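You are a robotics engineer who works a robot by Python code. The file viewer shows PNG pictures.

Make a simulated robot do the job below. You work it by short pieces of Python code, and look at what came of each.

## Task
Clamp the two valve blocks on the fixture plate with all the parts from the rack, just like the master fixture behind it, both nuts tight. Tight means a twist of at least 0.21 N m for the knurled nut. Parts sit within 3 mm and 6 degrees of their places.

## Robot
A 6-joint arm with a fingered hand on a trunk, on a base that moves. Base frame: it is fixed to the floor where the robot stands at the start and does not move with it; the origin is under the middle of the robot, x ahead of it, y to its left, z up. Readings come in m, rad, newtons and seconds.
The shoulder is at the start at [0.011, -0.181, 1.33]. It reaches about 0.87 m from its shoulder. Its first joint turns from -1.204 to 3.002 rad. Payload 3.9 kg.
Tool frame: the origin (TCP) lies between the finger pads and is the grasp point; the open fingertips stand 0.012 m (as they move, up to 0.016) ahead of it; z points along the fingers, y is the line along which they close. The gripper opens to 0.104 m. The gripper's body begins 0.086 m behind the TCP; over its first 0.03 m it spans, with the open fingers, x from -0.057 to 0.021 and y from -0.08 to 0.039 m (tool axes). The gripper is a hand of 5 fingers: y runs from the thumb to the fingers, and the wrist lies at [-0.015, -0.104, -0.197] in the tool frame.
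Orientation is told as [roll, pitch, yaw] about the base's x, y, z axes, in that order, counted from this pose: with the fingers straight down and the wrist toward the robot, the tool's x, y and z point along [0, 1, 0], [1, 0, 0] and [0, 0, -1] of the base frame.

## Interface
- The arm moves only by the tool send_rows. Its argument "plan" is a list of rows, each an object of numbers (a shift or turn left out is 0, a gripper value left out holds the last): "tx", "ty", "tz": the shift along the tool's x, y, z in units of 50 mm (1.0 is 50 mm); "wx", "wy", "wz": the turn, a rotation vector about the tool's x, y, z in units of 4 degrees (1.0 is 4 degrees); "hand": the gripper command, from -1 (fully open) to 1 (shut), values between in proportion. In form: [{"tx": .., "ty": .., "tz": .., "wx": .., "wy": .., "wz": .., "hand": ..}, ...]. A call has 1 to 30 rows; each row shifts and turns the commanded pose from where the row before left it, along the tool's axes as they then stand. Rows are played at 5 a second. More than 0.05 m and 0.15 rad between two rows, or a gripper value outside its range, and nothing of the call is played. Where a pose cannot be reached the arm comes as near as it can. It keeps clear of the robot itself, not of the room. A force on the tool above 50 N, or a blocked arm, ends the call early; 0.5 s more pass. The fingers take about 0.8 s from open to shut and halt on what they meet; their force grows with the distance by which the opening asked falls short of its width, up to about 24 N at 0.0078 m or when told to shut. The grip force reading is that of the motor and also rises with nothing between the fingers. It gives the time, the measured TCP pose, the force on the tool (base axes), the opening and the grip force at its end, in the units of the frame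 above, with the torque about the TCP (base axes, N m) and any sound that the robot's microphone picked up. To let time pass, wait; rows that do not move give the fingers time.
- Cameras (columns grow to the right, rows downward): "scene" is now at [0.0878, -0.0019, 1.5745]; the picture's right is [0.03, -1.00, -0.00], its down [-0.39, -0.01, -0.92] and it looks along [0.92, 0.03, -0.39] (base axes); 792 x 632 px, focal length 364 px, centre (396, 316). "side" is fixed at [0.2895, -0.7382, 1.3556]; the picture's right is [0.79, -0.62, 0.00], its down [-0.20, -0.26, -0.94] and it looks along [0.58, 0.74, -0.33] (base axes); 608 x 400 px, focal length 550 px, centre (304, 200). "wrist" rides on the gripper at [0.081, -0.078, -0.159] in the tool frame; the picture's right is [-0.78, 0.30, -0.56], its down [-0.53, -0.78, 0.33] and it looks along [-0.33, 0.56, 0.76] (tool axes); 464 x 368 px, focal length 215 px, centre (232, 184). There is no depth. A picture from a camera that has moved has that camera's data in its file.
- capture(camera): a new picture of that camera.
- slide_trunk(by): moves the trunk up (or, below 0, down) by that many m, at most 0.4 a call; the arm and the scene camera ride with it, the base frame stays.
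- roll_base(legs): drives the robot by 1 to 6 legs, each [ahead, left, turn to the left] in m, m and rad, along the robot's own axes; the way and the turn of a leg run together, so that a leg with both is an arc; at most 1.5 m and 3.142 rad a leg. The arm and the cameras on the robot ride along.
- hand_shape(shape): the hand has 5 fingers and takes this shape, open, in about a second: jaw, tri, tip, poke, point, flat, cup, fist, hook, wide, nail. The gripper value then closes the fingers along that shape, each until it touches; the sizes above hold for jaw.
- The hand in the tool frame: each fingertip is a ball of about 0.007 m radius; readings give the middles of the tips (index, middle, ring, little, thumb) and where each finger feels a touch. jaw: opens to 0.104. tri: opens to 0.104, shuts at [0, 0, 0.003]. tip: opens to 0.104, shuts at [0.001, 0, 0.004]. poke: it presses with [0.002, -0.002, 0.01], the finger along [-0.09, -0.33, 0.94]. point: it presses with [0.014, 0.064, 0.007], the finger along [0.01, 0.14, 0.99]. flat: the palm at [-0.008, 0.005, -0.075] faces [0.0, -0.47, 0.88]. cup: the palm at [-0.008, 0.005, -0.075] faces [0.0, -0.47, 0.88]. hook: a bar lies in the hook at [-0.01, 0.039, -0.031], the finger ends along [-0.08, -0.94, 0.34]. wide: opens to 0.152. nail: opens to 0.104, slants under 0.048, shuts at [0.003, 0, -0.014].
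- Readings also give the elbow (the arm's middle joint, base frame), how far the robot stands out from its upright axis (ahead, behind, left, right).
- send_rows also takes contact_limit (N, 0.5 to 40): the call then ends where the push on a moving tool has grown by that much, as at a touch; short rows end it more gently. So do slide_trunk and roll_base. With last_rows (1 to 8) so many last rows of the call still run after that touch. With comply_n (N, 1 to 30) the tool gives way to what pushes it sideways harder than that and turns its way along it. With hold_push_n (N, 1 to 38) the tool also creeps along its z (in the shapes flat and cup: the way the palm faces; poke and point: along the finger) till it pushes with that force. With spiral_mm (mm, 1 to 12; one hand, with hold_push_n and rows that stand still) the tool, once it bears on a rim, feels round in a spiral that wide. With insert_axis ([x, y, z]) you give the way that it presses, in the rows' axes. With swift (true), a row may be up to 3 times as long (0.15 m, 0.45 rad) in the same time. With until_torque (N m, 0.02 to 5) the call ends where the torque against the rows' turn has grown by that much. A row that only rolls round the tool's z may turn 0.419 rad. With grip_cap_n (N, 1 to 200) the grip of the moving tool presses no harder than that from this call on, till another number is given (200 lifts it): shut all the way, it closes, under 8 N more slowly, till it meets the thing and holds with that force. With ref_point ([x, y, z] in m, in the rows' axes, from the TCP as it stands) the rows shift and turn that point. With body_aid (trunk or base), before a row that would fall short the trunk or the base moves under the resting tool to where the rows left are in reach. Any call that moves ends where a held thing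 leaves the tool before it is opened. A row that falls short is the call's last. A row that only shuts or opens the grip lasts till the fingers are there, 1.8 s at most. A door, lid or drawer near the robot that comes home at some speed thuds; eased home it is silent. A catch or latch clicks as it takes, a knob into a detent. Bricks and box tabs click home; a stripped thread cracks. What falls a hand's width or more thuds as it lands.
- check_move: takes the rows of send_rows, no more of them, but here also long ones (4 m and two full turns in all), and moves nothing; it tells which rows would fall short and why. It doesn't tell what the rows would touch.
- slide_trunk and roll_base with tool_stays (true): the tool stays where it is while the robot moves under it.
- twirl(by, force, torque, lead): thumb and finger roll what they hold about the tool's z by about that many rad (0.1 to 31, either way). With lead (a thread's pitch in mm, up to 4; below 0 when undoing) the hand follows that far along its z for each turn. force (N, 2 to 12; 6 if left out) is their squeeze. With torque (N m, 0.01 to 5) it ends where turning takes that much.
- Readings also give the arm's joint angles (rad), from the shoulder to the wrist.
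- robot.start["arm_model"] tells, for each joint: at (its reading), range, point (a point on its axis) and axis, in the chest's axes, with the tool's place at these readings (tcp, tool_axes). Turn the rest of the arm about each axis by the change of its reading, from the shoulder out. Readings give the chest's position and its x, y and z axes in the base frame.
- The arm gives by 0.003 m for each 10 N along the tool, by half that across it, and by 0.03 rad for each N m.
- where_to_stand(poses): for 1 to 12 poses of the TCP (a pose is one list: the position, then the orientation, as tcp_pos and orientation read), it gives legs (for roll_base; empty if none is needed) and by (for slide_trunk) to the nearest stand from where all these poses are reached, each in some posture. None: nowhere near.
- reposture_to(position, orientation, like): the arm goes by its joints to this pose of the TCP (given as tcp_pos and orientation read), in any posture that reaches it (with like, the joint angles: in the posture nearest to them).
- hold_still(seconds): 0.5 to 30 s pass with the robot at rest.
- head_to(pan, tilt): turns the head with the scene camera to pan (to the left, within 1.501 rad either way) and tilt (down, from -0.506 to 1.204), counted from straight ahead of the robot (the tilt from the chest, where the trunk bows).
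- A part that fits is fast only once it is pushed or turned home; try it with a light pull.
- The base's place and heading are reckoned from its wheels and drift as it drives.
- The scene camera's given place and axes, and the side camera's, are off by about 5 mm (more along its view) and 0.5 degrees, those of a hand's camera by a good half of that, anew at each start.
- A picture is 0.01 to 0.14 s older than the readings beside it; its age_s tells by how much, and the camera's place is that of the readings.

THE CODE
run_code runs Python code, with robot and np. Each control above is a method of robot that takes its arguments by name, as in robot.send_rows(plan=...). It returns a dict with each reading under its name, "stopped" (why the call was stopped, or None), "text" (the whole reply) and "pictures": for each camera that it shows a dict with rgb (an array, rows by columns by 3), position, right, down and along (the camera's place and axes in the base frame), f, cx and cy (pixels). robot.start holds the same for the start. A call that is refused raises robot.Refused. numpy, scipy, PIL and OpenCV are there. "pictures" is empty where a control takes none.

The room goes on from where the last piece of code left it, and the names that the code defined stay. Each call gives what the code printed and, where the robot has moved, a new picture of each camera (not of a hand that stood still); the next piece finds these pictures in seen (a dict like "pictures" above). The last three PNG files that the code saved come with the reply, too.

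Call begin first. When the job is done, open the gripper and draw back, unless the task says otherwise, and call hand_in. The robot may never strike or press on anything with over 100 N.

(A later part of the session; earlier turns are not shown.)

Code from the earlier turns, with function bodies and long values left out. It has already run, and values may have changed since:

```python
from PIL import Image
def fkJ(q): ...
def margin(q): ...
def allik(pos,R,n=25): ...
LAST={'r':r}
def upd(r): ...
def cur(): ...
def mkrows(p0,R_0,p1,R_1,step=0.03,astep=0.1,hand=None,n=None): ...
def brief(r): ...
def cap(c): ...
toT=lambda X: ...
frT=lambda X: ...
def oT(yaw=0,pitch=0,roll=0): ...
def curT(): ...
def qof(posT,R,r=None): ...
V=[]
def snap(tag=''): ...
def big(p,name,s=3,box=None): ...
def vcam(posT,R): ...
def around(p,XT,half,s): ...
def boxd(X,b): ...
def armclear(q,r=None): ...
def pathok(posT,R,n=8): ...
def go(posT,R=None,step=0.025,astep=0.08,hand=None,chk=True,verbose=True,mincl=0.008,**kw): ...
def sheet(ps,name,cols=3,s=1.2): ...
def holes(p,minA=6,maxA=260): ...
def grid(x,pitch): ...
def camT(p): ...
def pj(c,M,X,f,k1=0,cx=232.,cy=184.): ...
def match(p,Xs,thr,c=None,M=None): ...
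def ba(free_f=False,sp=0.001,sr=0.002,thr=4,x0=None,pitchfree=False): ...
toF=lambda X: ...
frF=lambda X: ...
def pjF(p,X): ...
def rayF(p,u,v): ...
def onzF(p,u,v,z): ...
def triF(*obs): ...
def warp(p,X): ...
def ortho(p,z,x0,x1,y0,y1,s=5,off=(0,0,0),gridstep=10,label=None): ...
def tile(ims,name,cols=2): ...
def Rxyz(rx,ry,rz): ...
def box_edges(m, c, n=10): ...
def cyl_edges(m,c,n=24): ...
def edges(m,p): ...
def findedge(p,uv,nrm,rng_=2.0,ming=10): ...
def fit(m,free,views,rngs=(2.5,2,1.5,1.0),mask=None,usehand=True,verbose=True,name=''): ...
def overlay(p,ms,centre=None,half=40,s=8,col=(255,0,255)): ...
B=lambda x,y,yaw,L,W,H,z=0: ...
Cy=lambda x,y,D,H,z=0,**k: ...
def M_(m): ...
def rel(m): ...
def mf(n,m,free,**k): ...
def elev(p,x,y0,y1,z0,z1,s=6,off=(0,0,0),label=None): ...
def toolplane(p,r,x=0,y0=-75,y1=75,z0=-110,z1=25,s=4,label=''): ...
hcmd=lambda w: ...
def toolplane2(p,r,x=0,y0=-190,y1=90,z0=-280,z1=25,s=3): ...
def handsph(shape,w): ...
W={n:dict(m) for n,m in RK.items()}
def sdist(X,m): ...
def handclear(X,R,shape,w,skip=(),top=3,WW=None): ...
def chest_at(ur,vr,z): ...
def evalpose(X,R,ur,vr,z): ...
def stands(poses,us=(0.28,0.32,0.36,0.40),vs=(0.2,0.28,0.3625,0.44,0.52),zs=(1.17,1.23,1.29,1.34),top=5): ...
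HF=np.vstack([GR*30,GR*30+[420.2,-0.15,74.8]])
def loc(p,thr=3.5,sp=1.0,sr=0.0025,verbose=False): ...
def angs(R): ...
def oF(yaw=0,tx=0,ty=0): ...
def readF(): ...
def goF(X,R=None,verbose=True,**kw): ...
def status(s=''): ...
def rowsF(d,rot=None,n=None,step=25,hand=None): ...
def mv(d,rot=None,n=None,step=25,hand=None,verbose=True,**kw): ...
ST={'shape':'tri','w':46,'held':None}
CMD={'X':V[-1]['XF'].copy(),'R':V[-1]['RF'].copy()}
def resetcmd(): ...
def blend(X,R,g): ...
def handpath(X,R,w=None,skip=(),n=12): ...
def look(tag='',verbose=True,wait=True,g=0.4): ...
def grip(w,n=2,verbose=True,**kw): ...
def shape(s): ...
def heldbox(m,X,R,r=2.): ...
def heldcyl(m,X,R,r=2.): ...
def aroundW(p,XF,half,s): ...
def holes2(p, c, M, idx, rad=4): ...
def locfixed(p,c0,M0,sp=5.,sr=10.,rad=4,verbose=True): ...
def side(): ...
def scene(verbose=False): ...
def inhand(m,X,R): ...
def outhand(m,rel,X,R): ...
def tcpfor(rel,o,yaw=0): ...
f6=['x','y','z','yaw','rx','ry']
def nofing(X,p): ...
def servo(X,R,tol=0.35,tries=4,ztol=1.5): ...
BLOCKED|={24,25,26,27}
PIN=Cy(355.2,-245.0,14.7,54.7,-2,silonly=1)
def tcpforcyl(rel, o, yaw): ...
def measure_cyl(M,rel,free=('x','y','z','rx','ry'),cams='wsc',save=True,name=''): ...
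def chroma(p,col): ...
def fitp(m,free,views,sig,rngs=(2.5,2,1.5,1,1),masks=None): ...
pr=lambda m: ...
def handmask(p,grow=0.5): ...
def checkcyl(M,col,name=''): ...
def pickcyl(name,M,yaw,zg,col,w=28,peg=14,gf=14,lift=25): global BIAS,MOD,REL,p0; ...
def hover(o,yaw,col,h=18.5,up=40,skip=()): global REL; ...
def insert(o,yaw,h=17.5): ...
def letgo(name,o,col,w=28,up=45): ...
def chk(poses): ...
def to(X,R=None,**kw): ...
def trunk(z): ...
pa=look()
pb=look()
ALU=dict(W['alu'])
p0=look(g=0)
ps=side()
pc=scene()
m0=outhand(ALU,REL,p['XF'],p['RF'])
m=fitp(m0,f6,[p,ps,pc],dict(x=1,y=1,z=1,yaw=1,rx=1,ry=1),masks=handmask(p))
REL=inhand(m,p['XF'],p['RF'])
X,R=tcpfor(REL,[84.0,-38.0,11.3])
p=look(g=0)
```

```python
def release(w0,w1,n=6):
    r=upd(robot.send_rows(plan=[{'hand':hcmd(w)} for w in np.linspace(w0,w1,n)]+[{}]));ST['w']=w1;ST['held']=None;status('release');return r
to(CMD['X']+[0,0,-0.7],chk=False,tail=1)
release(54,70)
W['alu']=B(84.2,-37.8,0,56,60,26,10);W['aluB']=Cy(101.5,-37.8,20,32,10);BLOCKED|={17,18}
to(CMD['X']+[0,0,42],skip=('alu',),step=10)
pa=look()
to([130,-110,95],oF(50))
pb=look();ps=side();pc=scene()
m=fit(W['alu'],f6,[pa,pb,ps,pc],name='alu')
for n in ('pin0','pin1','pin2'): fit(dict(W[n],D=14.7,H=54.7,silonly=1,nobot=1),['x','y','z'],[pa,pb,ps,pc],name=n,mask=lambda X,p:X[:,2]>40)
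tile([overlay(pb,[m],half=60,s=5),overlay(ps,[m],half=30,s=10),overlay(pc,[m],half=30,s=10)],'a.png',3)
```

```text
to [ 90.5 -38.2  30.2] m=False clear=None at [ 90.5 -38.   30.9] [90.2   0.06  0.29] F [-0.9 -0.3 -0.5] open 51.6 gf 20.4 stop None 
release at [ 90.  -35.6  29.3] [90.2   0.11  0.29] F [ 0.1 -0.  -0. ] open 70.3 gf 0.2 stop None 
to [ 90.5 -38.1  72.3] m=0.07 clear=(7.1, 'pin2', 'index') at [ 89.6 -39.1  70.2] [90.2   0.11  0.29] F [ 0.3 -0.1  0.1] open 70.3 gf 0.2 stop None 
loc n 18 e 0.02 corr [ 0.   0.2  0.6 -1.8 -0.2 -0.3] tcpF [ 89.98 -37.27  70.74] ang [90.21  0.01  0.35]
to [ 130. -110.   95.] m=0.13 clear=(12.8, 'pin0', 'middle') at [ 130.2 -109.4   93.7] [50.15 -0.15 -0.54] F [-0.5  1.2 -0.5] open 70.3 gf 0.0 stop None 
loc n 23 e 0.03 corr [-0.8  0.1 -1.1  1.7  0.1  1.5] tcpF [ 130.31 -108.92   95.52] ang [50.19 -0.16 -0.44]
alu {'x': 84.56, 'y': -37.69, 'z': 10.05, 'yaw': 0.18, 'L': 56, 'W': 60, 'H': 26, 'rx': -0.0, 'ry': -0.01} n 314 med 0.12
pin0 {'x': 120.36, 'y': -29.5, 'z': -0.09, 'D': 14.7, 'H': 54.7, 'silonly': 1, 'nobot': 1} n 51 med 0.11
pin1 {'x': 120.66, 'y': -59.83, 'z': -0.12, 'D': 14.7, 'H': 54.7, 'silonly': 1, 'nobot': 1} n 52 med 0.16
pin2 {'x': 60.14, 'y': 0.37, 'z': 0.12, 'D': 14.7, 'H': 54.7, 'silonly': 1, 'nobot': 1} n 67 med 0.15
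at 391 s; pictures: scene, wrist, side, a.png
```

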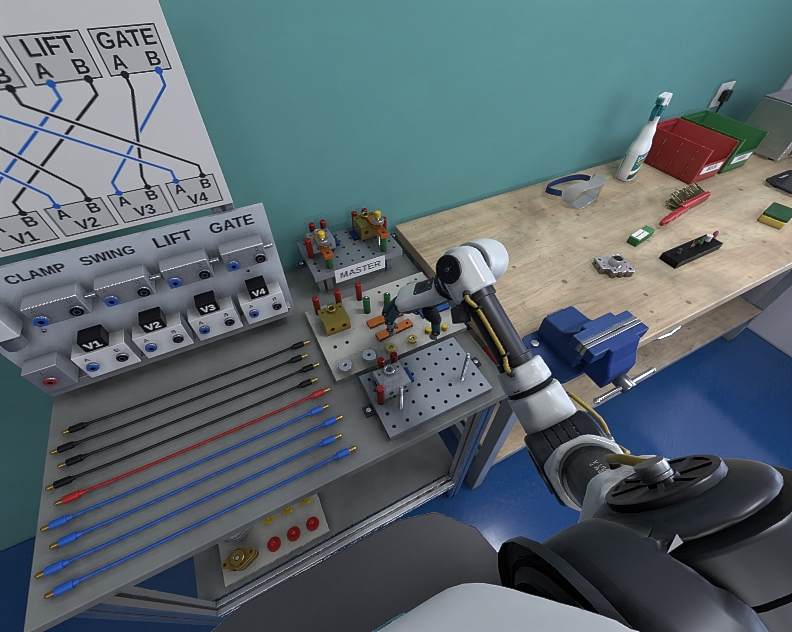

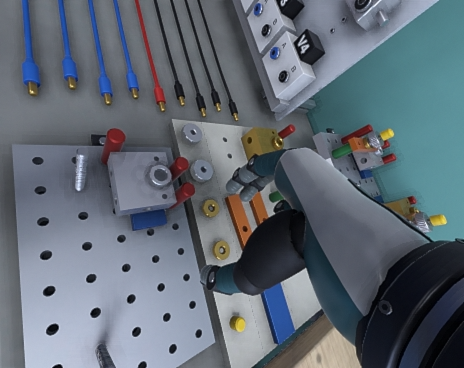

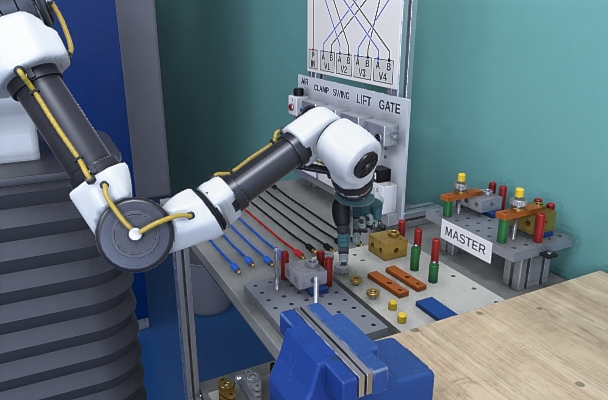

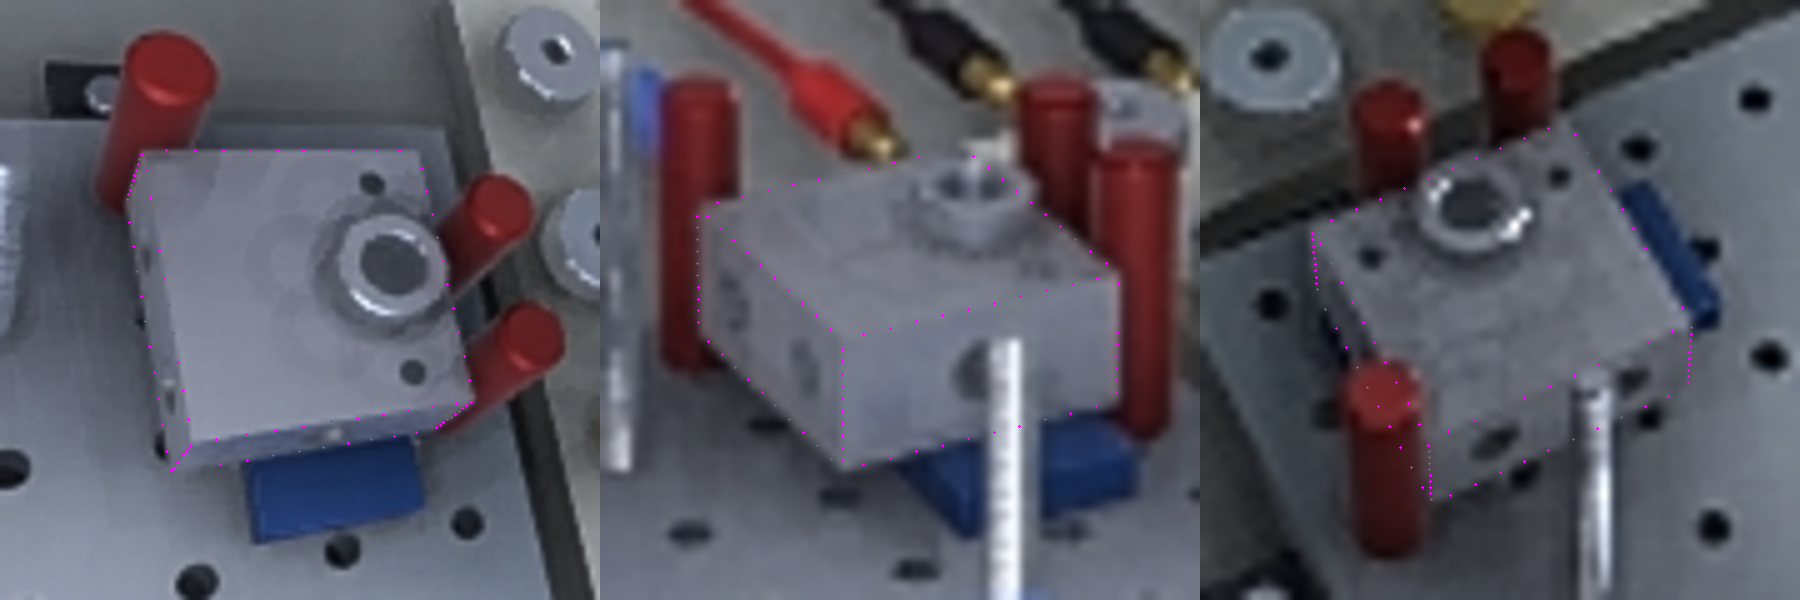

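```python
W['alu'].update(x=84.56,y=-37.69,yaw=0.18)
to([200,-190,85],oF(0),w=48,verbose=False)
trunk(1.30)
W['padR'].update(x=237.35,y=-230.2,z=-2,H=10,yaw=0)
X=np.array([237.35,-230.2,10.2]);R=oF(0)
print(handclear(X,R,'tri',48,top=4))
to(X+[0,0,30],R);p=look()
PADR=B(237.35,-230.2,0,35.6,79.6,9.6,-2)
print(pr(fitp(PADR,['x','y','yaw'],[p,side()],dict(x=2,y=2,yaw=2),masks=handmask(p))))
to(X+[0,0,4],R,step=8,skip=('padR',));p=servo(X+[0,0,4],R,tol=0.5)
r=to(X-[0,0,4],R,chk=False,step=1.5,contact_limit=2)
to(CMD['X']+[0,0,0.7],chk=False)
r=grip(0,n=3,grip_cap_n=14)
p0=look(g=0)
r=to(CMD['X']+[0,0,8],chk=False,step=1.5,contact_limit=12,tail=1)
r=to(CMD['X']+[0,0,12],chk=False,step=4,contact_limit=12,tail=1)
p=look(g=0)
REL=inhand(PADR,p0['XF'],p0['RF'])
tile([overlay(p0,[PADR],half=60,s=6),overlay(p,[outhand(PADR,REL,p['XF'],p['RF'])],half=60,s=6)],'a.png')
```

```text
trunk [0.4431, 0.2757, 1.2996] None shift [-0.5  0.7 -0.6]
[(1.4, 'rack', 'index'), (6.2, 'padR', 'thumb'), (21.6, 'cap1', 'thumb'), (24.3, 'bench', 'little')]
to [ 237.4 -230.2   40.2] m=0.63 clear=(24.3, 'padR', 'index') at [ 237.7 -230.2   41.5] [0.02 0.06 0.11] F [ 0.5  0.2 -0.5] open 47.7 gf 0.1 stop None 
loc n 7 e 0.08 corr [ 0.1 -0.9 -1.2 -0.7  1.3  0.7] tcpF [ 237.16 -230.04   39.85] ang [-0.03  0.1   0.12]
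{'x': 237.5, 'y': -230.24, 'z': -2.0, 'yaw': -1.27, 'H': 9.6, '_n': [58, 38]}
to [ 237.4 -230.2   14.2] m=0.78 clear=(5.4, 'rack', 'index') at [ 236.2 -231.8   15. ] [-0.1   0.06  0.11] F [ 0.7  0.7 -0.3] open 47.7 gf 0.0 stop None 
servo 0 err [0.35 0.18 1.06] n 4 cmd-X [-0.17 -0.24  0.13]
to [ 237.4 -230.2    6.2] m=False clear=None at [ 238.  -230.4   11.3] [0.02 0.06 0.  ] F [0.3 0.6 0.8] open 48.2 gf 0.1 stop stopped in row 5: the force on the tool changed by as much as was asked; the commanded pose now lies on the row's line, as far along as the tool got 
to [ 238.  -230.4   12. ] m=False clear=None at [ 237.  -231.4   12.7] [-0.1   0.06  0.11] F [ 0.3 -0.3  0.1] open 48.3 gf 0.1 stop None 
grip at [ 237.1 -231.6   13.1] [-0.1   0.06 -0.  ] F [0.1 0.  0.1] open 29.8 gf 14.0 stop None 
   tips [[9.2, 21.9, 4.4], [-7.6, 21.2, 4.3], [-0.3, -24.2, 3.9]]
loc n 3 e 0.05 corr [-1.3  0.4  0.6  0.9 -0.5  3.2] tcpF [ 236.31 -230.91   12.95] ang [-0.03  0.16 -0.05]
to [ 237.9 -230.6   20.1] m=False clear=None at [ 237.9 -230.    19.8] [-0.1   0.06 -0.  ] F [ 1.5  0.1 -1.1] open 29.4 gf 13.8 stop None 
to [ 237.9 -230.5   32.1] m=False clear=None at [ 237.2 -230.4   32.2] [ 0.02 -0.06  0.11] F [-0.7 -0.2 -1. ] open 29.3 gf 13.6 stop None 
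loc n 5 e 0.06 corr [ 0.5  1.   0.9 -0.9  3.7  1.4] tcpF [ 237.87 -230.09   32.23] ang [-0.04  0.07  0.31]
at 406 s; pictures: scene, wrist, side, a.png
```

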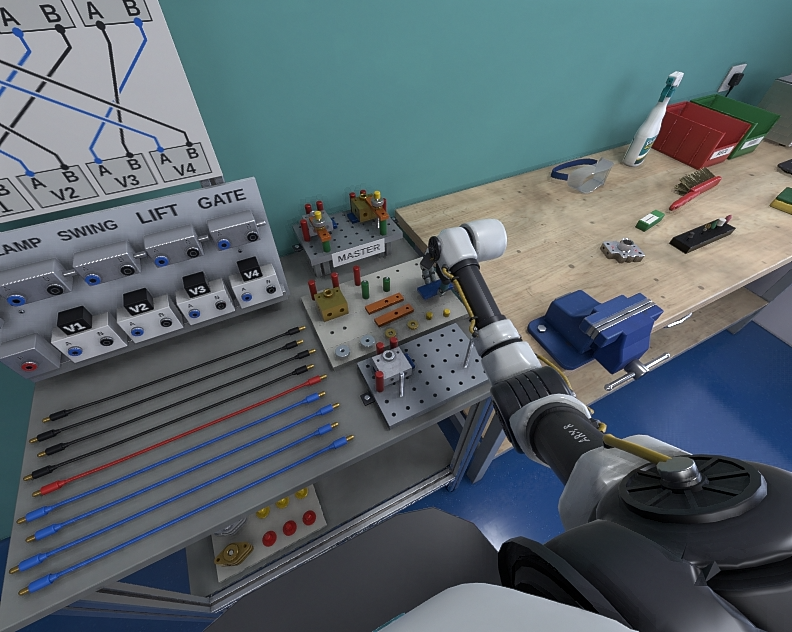

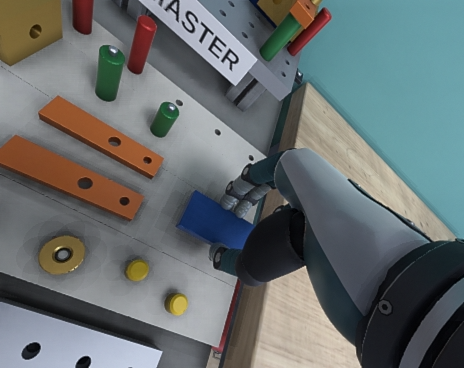

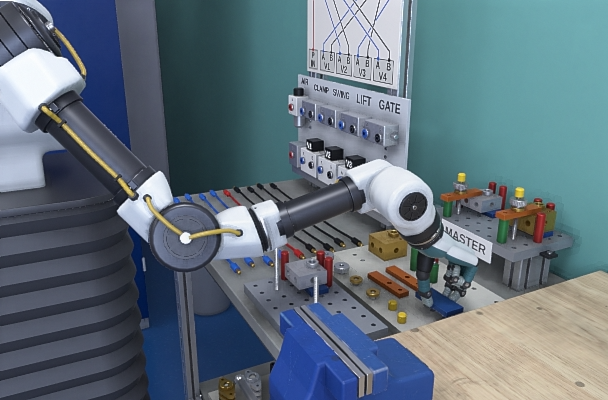

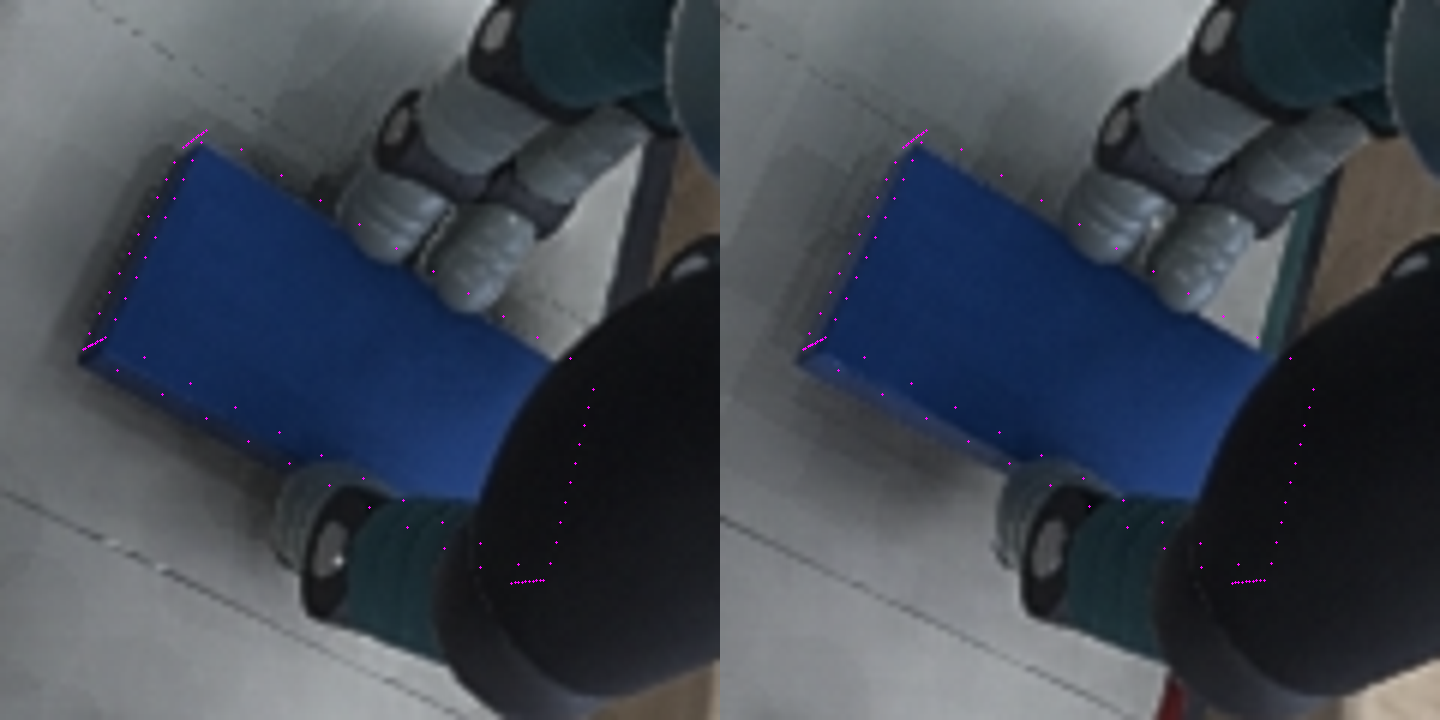

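```python
r=LAST['r'];print(r['touch'],r['fingertips'])
ps=side()
m0=outhand(PADR,REL,p['XF'],p['RF']);print(pr(m0))
m=fitp(m0,f6,[p,ps],dict(x=3,y=3,z=3,yaw=3,rx=3,ry=3),rngs=(4,3,2,1.5,1),masks=handmask(p));print(pr(m))
tile([overlay(p,[m],half=60,s=6),overlay(ps,[m],half=30,s=12)],'a.png')
```

```text
[[0.0094, 0.0179, 0.0038], [-0.0081, 0.0176, 0.0045], None, None, [0.0001, -0.0195, 0.0029]] [[0.0092, 0.0219, 0.0044], [-0.0076, 0.0212, 0.0043], [-0.0242, -0.0045, -0.0662], [-0.0374, -0.0064, -0.0709], [-0.0003, -0.0242, 0.0039]]
{'x': 238.82, 'y': -229.4, 'z': 17.27, 'yaw': -0.01, 'rx': -0.09, 'ry': 0.36, 'H': 9.6}
{'x': 236.77, 'y': -229.32, 'z': 16.09, 'yaw': -0.73, 'rx': -1.81, 'ry': -0.38, 'H': 9.6, '_n': [43, 73]}
at 406 s; pictures: a.png
```

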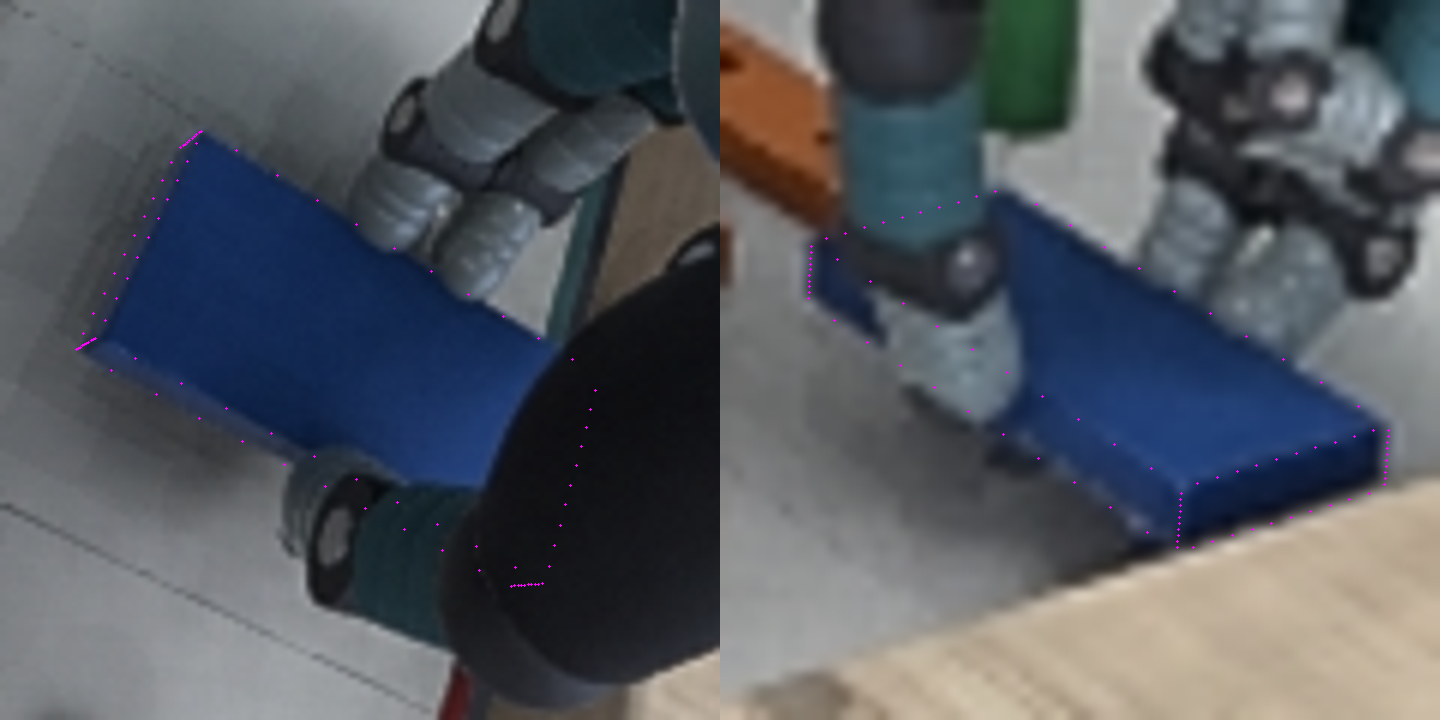

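```python
REL=inhand(m,p['XF'],p['RF'])
ST['held']=heldbox(dict(m,z=m['z']-9,H=19),p['XF'],p['RF']);del W['padR'];ST['w']=34
X,R=tcpfor(REL,[237,-225,30]);to(X,R,step=6)
X,R=tcpfor(REL,[90,-165,30]);to(X,R,step=12)
X,R=tcpfor(REL,[90,-165,14]);to(X,R,step=6)
p=look();ps=side();pc=scene()
m0=outhand(PADR,REL,p['XF'],p['RF']);print(pr(m0))
m=fitp(m0,f6,[p,ps,pc],dict(x=2,y=2,z=2,yaw=2,rx=2,ry=2),rngs=(3,2,1.5,1),masks=handmask(p));print(pr(m))
m2=fitp(m0,f6,[chroma(v,'blue') for v in (p,ps,pc)],dict(x=2,y=2,z=2,yaw=2,rx=2,ry=2),rngs=(3,2,1.5,1),masks=handmask(p));print(pr(m2))
tile([overlay(p,[m],half=60,s=5),overlay(ps,[m],half=30,s=10),overlay(pc,[m],half=30,s=10)],'a.png',3)
```

```text
to [ 238.2 -226.3   46.1] m=0.77 clear=(10.0, 'rack', 'held') at [ 237.  -225.5   45.4] [0.51 1.54 0.76] F [ 0.2 -0.4 -1.4] open 29.3 gf 14.5 stop None 
to [  91.2 -166.3   46.1] m=0.5 clear=(8.2, 'cap1', 'held') at [  90.7 -165.8   43.6] [0.51 1.66 0.7 ] F [ 0.2 -0.8 -0.6] open 29.7 gf 14.2 stop None 
to [  91.2 -166.3   30.1] m=0.51 clear=(3.7, 'plate', 'held') at [  92.4 -164.9   29.3] [0.57 1.77 0.88] F [-0.  -0.9 -1. ] open 29.7 gf 14.4 stop None 
loc n 14 e 0.04 corr [-0.4 -0.3 -0.8  0.7 -0.3  0.7] tcpF [  92.11 -166.33   29.13] ang [0.51 1.74 0.69]
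{'x': 90.89, 'y': -165.1, 'z': 13.03, 'yaw': -0.17, 'rx': -0.13, 'ry': 0.0, 'H': 9.6}
{'x': 90.18, 'y': -165.32, 'z': 14.17, 'yaw': 0.36, 'rx': 1.52, 'ry': 0.6, 'H': 9.6, '_n': [37, 52, 53]}
{'x': 90.32, 'y': -165.9, 'z': 13.97, 'yaw': -1.48, 'rx': -0.95, 'ry': -0.22, 'H': 9.6, '_n': [37, 32, 33]}
at 413 s; pictures: scene, wrist, side, a.png
```

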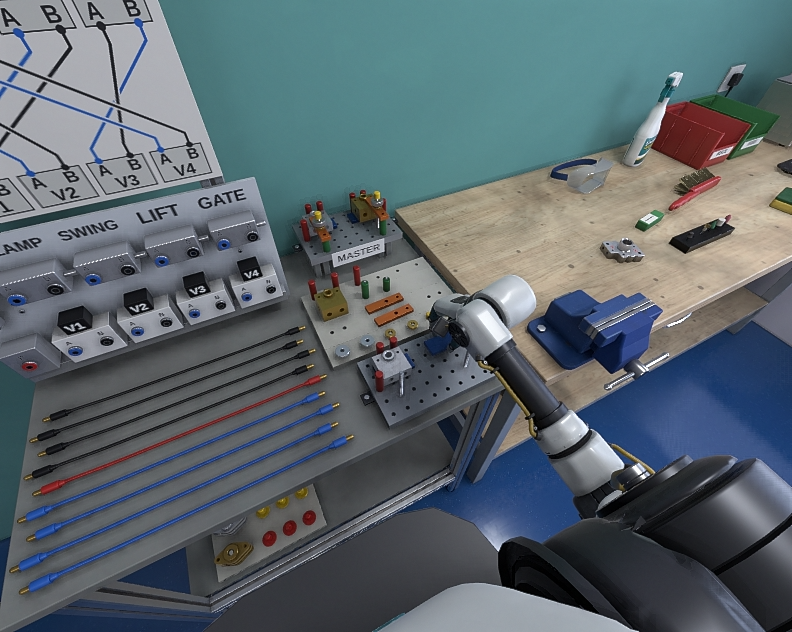

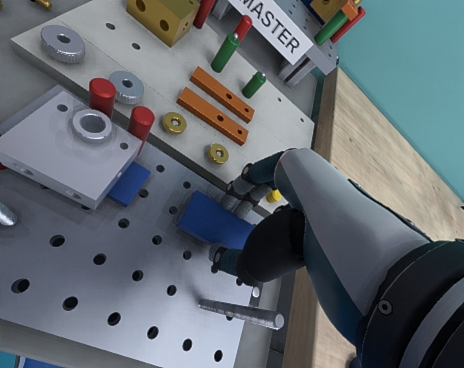

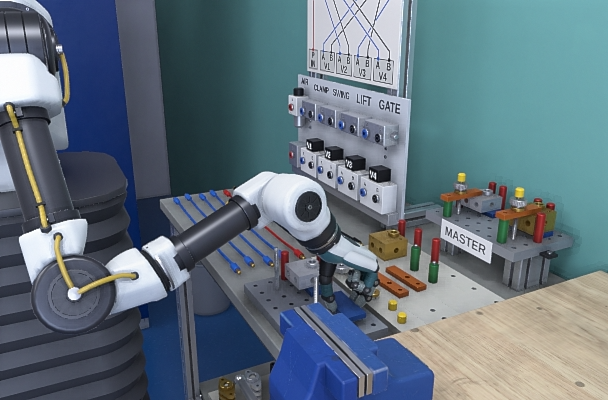

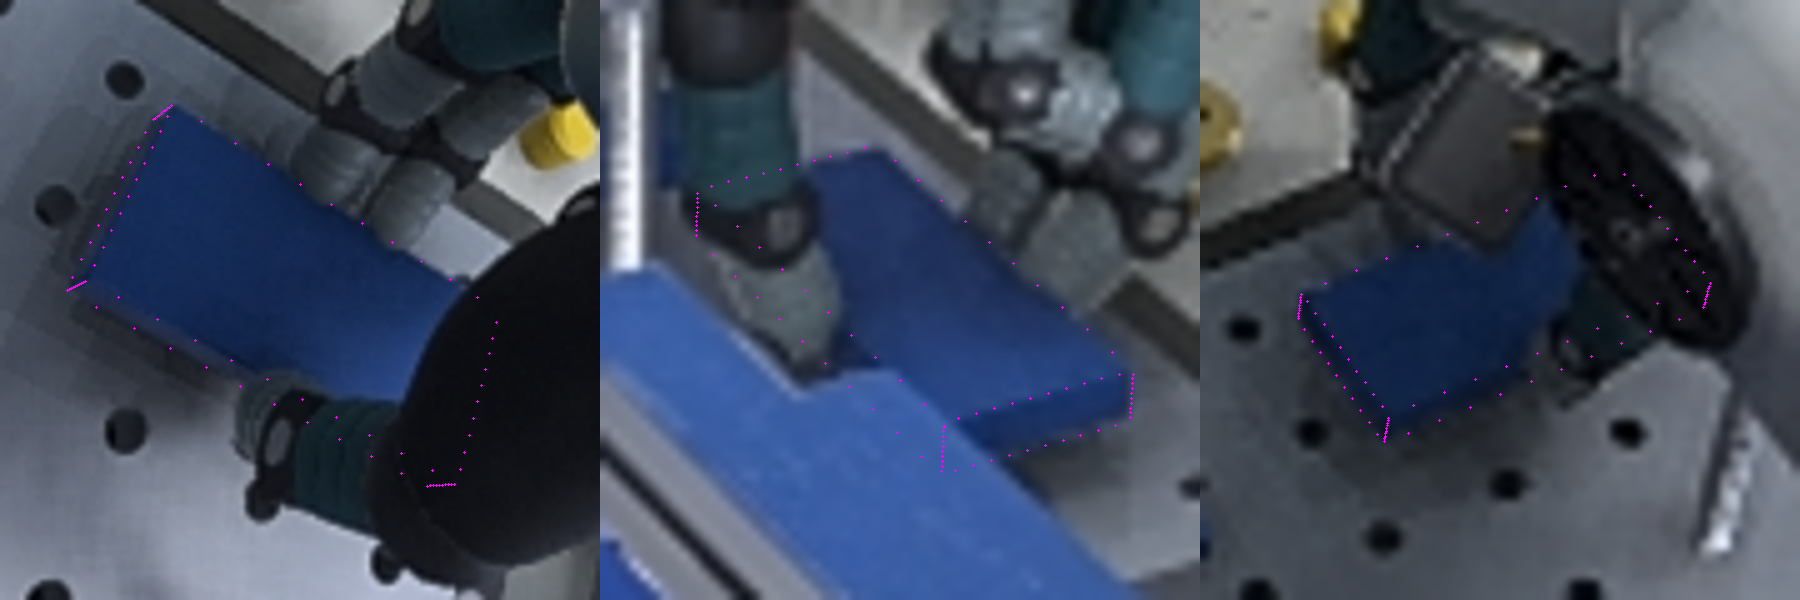

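```python
m1=dict(m);m1.update(x=90.25,y=-165.4,z=14.1,yaw=0.1,rx=1.3,ry=0.45)
REL=inhand(m1,p['XF'],p['RF'])
X,R=tcpfor(REL,[90,-165,11]);print(X,angs(R))
to(X,R,chk=False);p=servo(X,R)
r=to(X-[0,0,13],R,chk=False,step=1.5,contact_limit=3)
p=look(g=0);print(pr(outhand(PADR,REL,p['XF'],p['RF'])))
```

```text
[  91.7454 -165.5915   26.0625] [0.43 0.44 0.23]
to [  91.7 -165.6   26.1] m=False clear=None at [  90.1 -167.6   24.8] [0.42 0.4  0.29] F [-0.5 -0.7 -1.5] open 29.6 gf 14.2 stop None 
servo 1 err [-0.15  0.12 -0.54] n 14 cmd-X [-0.   -0.12 -0.17]
to [  91.7 -165.6   13.1] m=False clear=None at [  91.8 -165.    15.5] [0.42 0.4  0.29] F [ 0.5 -1.7  0.1] open 29.4 gf 14.1 stop stopped in row 9: the force on the tool changed by as much as was asked; the commanded pose now lies on the row's line, as far along as the tool got 
loc n 13 e 0.04 corr [-0.2  0.5 -0.2  0.6  0.3  2.5] tcpF [  91.55 -165.17   15.44] ang [0.48 0.43 0.33]
{'x': 89.78, 'y': -164.58, 'z': 0.38, 'yaw': 0.06, 'rx': -0.01, 'ry': 0.1, 'H': 9.6}
at 418 s; pictures: scene, wrist, side
```

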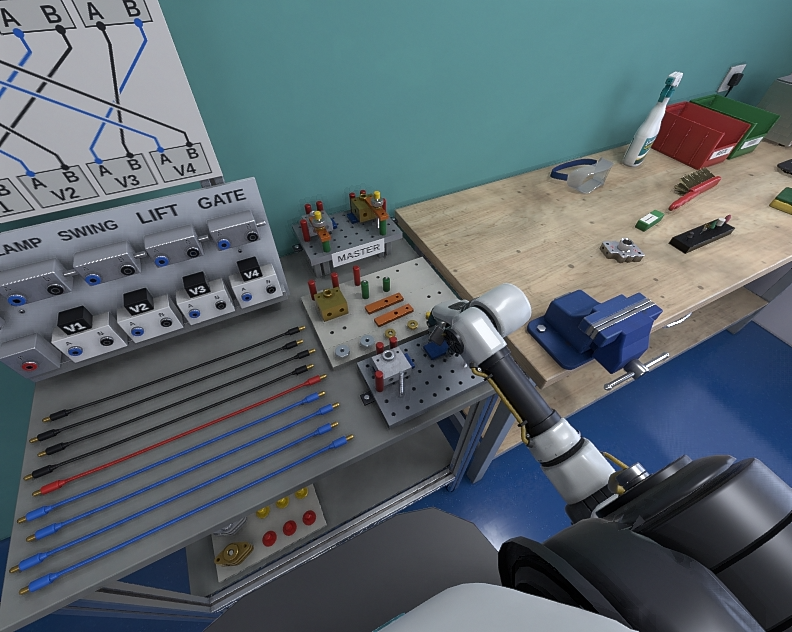

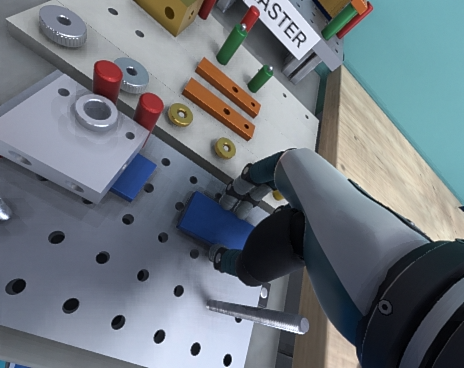

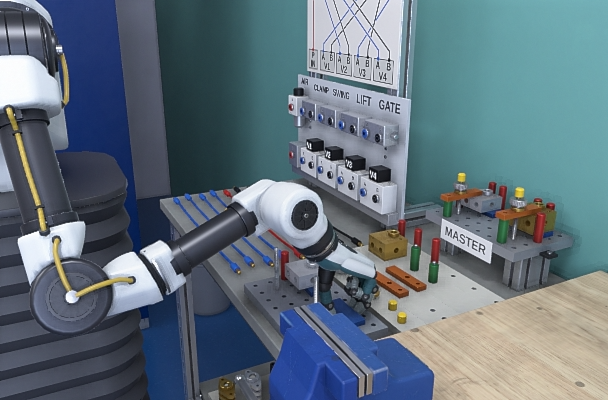

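```python
r=to(CMD['X']+[0,-0.3,-1.5],chk=False,n=1,tail=3)
release(32,46)
W['padR']=B(90,-165,0,36,80,10,0);BLOCKED|={28,29,30,31}
to(CMD['X']+[0,0,40],skip=('plate','padR'),step=10)
to([140,-200,85],oF(0),verbose=False)
p=look();ps=side();pc=scene()
m=fit(B(90,-165,0,35.6,79.6,9.6,0),f6,[p,ps,pc],name='padR')
tile([overlay(p,[m],half=60,s=5),overlay(ps,[m],half=30,s=10),overlay(pc,[m],half=30,s=10)],'a.png',3)
```

```text
to [  91.8 -165.3   14. ] m=False clear=None at [  92.1 -165.1   15.1] [0.48 0.34 0.4 ] F [-1.3 -1.3  0.1] open 29.4 gf 13.8 stop None 
release at [  91.7 -165.2   13.6] [0.53 0.46 0.29] F [-0.4 -0.   0.3] open 45.5 gf 0.0 stop None 
to [  91.8 -165.2   54.2] m=0.49 clear=(15.3, 'studR', 'thumb') at [  91.6 -166.8   53.6] [0.42 0.23 0.29] F [0.2 0.4 0.4] open 45.5 gf 0.0 stop None 
loc n 21 e 0.04 corr [-0.9  0.3 -0.2 -1.7  0.1  0.7] tcpF [ 140.8  -200.93   85.58] ang [ 0.05  0.24 -0.07]
padR {'x': 89.74, 'y': -164.79, 'z': -0.04, 'yaw': 1.46, 'L': 35.6, 'W': 79.6, 'H': 9.6, 'rx': -0.22, 'ry': -0.73} n 232 med 0.24
at 424 s; pictures: scene, wrist, side, a.png
```

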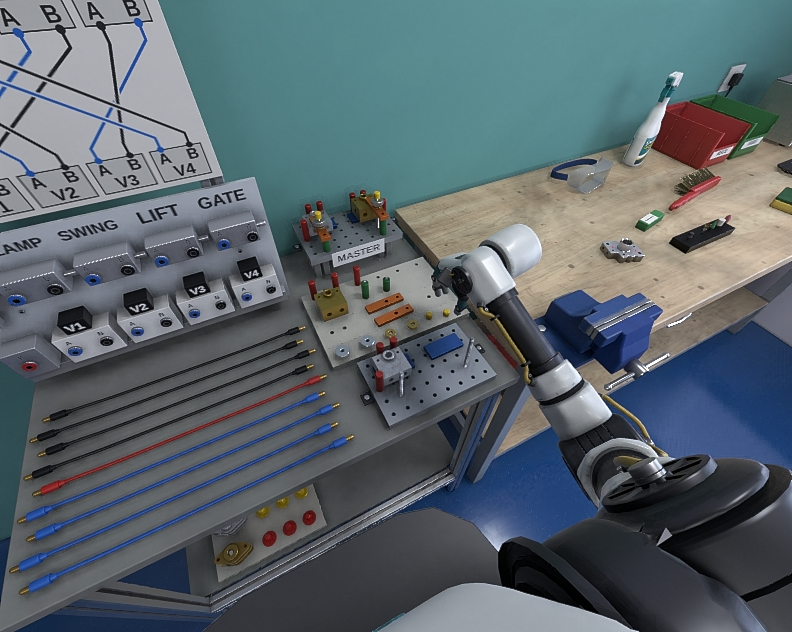

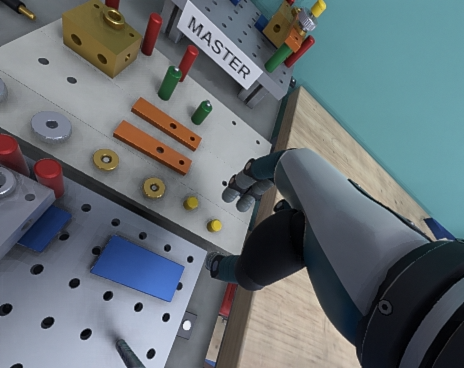

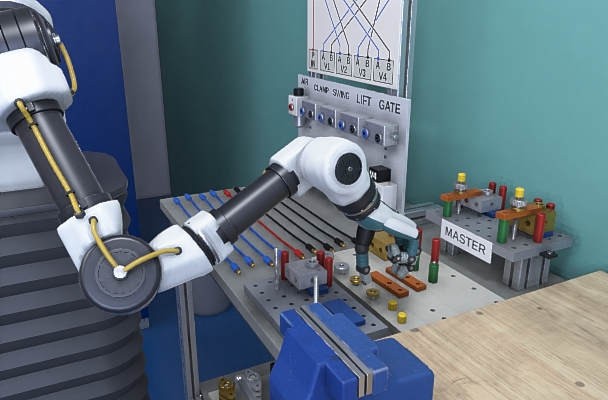

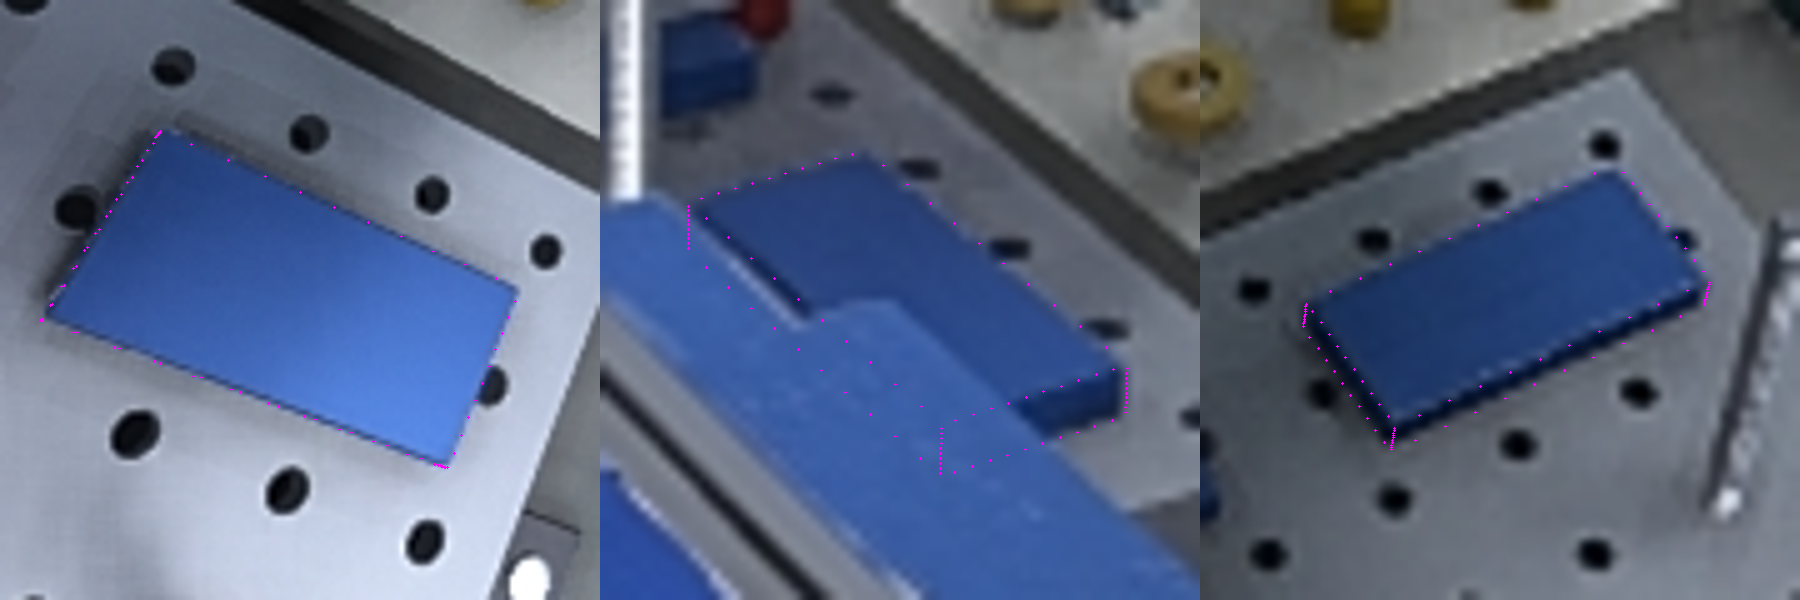

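```python
for v in V[-12:]:
    if v.get('n',0)>=13:
        o=[np.round(onzF(v,u,w_,-2)[:2],2) for u,w_,a in v['holes']];print([tuple(map(float,a)) for a in o if abs(a[0]-355)<3 or abs(a[0]-237)<3])
HF=np.vstack([HF[:80],[[355.15,y_,-2] for y_ in (-133.15,-189.15,-245.15)],[[237.33,y_,-2] for y_ in (34.8,4.8,-215.2,-245.2)]])
to([220,-120,110],oF(-10),verbose=False);shape('tip');grip(27,n=0,verbose=False)
trunk(1.28)
pickcyl('red2',PIN,-10,47,'red',w=27)
to([345,-80,130],step=15,verbose=False)
to([200,-150,125],oF(0),verbose=False)
hover([120,-150],0,'red')
```

```text
[]
[]
[(237.28, 34.77), (237.34, 4.72)]
[(237.56, 34.92), (237.69, 4.99), (355.18, -189.39), (355.34, -245.36)]
[(237.54, 35.08), (237.74, 5.04), (355.64, -189.38)]
[(237.49, 34.92), (237.47, 4.81), (355.37, -189.22), (355.45, -245.67)]
[(237.51, 34.85), (237.54, 4.94), (354.97, -189.37), (355.0, -245.36)]
[(237.16, 34.73), (237.27, 4.81), (354.95, -188.89), (355.05, -245.14)]
trunk [0.4443, 0.2748, 1.281] None shift [-0.   1.1  1. ]
servo 2 err [ 0.23 -0.21  0.15] n 6 cmd-X [-0.02 -0.11 -0.04]
grip at [355.  -77.7  46.4] [-10.12  -0.2    0.21] F [ 0.1 -0.2 -0.1] open 11.5 gf 14.3 stop None 
   tips [[0.9, 11.3, 3.4], [-9.5, -2.9, -54.2], [-0.8, -14.2, 3.2]]
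loc n 6 e 0.04 corr [-0.1  0.3  0.6  0.7  2.3  1.3] tcpF [355.42 -77.32  47.03] ang [-10.08  -0.03   0.14]
at rack {'x': 354.52, 'y': -77.72, 'z': -2.0, 'rx': -1.08, 'ry': -0.59, 'D': 14.7, 'H': 54.7, '_n': [32]}
rel [ 0.2128 -0.1867 49.03  ]
to [355.2 -77.1  72. ] m=False clear=None at [355.9 -76.7  71.8] [-10.29  -0.24  -0.02] F [-0.6 -0.8 -0.5] open 11.4 gf 14.1 stop None 
to [ 120.3 -150.2   67.5] m=0.44 clear=(4.5, 'plate', 'held') at [ 118.  -150.6   66.4] [ 0.08 -0.    0.11] F [-0.8  0.7  0.2] open 11.4 gf 14.0 stop None 
 pred {'x': 118.6, 'y': -150.26, 'z': 17.95, 'rx': -0.07, 'ry': -0.07, 'D': 14.7, 'H': 54.7}
 wrist {'x': 118.94, 'y': -151.11, 'z': 17.95, 'rx': -1.89, 'ry': -1.68, 'D': 14.7, 'H': 54.7, '_n': [32]}
 both {'x': 118.95, 'y': -150.88, 'z': 18.1, 'rx': -1.59, 'ry': -1.81, 'D': 14.7, 'H': 54.7, '_n': [32, 35]}
at 449 s; pictures: scene, wrist, side, a.png
```

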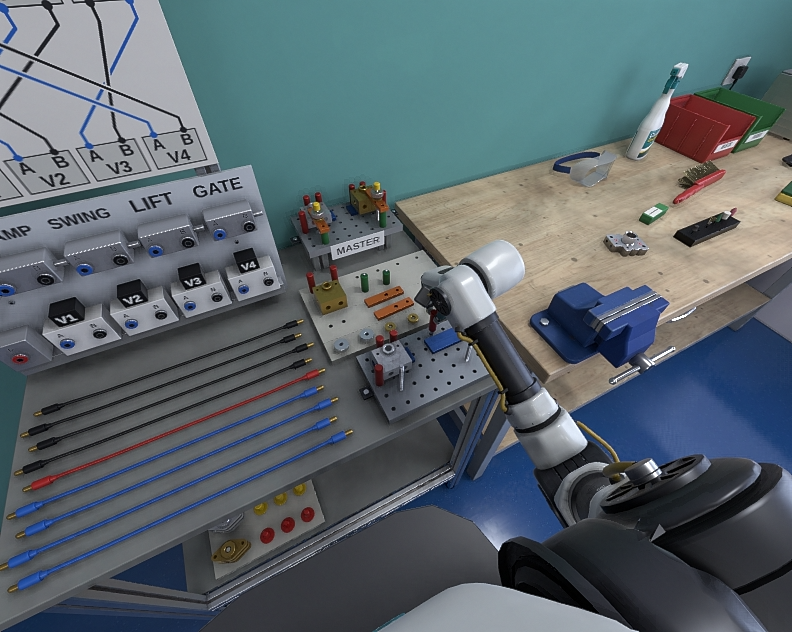

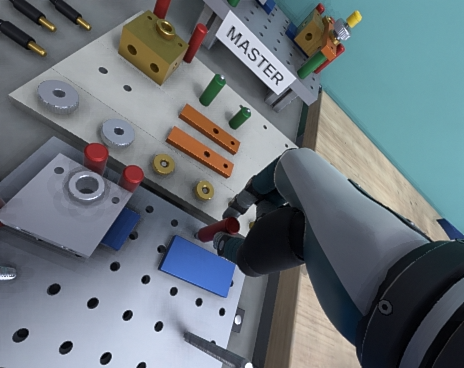

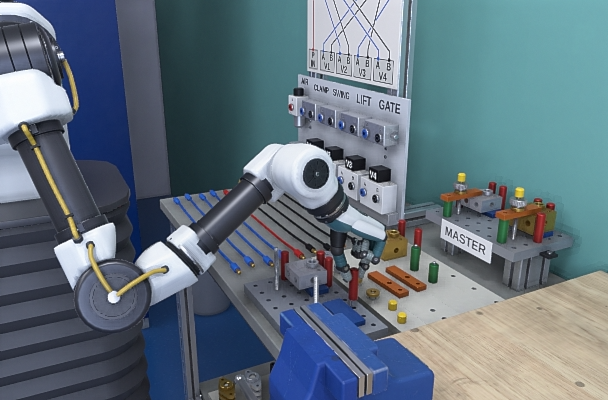

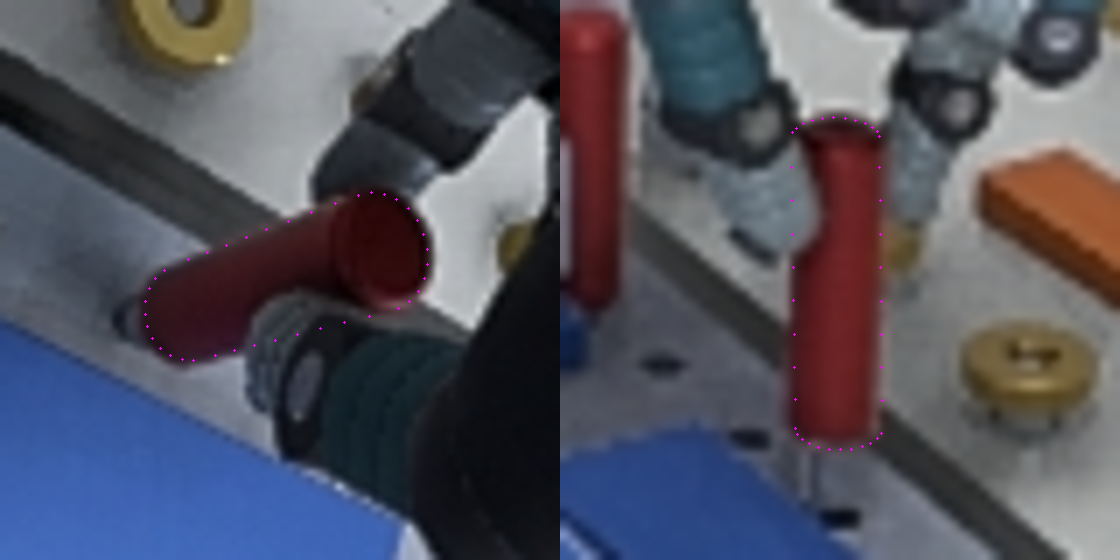

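```python
ok=insert([120,-150],0)
assert ok
letgo('pin3',[120,-150],'red',w=25)
HF=np.vstack([HF,[355.15,-77.15,-2]])
W['brassB']=Cy(302.2+17,9.9,20,44,-2)
to([250,-60,105],oF(0),verbose=False)
pickcyl('red1',PIN,0,48.5,'red',w=25)
to([350,-25,130],step=15,verbose=False)
to([200,-180,130],oF(0),verbose=False)
to([120,-180,125],oF(0),verbose=False)
hover([120,-180],0,'red')
```

```text
servo 3 err [0.56 0.13 0.63] n 20 cmd-X [-0.05  0.04  0.04]
to [ 121.  -150.6   46.4] m=False clear=None at [ 120.3 -150.5   48.4] [0.11 1.2  0.92] F [ 0.9 -0.4  2.6] open 11.2 gf 14.1 stop None 
after {'x': 119.98, 'y': -149.07, 'z': -0.78, 'rx': 0.26, 'ry': -0.26, 'D': 14.7, 'H': 54.7}
to [ 121.  -150.6   44.9] m=False clear=None at [ 120.1 -150.3   48.1] [0.11 1.2  0.92] F [ 0.2 -0.7  4.7] open 11.8 gf 14.2 stop None 
pin3 {'x': 121.22, 'y': -148.81, 'z': 0.28, 'rx': 0.99, 'ry': -1.92, 'D': 14.7, 'H': 54.7, '_n': [24, 33]}
servo 2 err [0.39 0.21 0.09] n 5 cmd-X [-0.06 -0.12 -0.05]
grip at [354.8 -22.   48. ] [-0.21  0.06 -0.17] F [0.1 0.1 0.3] open 12.5 gf 13.8 stop None 
   tips [[1.1, 9.7, 4.6], [-9.3, -4.0, -56.7], [-0.6, -15.0, 2.3]]
loc n 5 e 0.02 corr [ 0.4 -1.2 -0.4  0.4  1.1  1.5] tcpF [355.65 -20.9   48.51] ang [-0.17  0.09 -0.13]
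at rack {'x': 354.92, 'y': -21.83, 'z': -2.0, 'rx': -0.89, 'ry': -1.78, 'D': 14.7, 'H': 54.7, '_n': [23]}
rel [-0.285  -0.6154 50.5073]
to [355.4 -21.2  73.5] m=False clear=None at [354.7 -21.3  73.2] [-0.21  0.06 -0.06] F [0.9 0.5 0.1] open 12.4 gf 14.1 stop None 
to [ 120.5 -179.8   69. ] m=0.48 clear=(4.5, 'plate', 'held') at [ 121.8 -179.2   69.5] [-0.04 -0.06 -0.11] F [-0.3  0.3 -0.5] open 12.4 gf 14.2 stop None 
 pred {'x': 120.59, 'y': -178.95, 'z': 19.0, 'rx': -0.14, 'ry': -0.01, 'D': 14.7, 'H': 54.7}
 wrist {'x': 120.24, 'y': -180.47, 'z': 19.0, 'rx': -2.26, 'ry': -1.1, 'D': 14.7, 'H': 54.7, '_n': [31]}
 both {'x': 120.26, 'y': -180.16, 'z': 19.3, 'rx': -1.99, 'ry': -1.32, 'D': 14.7, 'H': 54.7, '_n': [31, 34]}
at 486 s; pictures: scene, wrist, side, b.png, a.png
```

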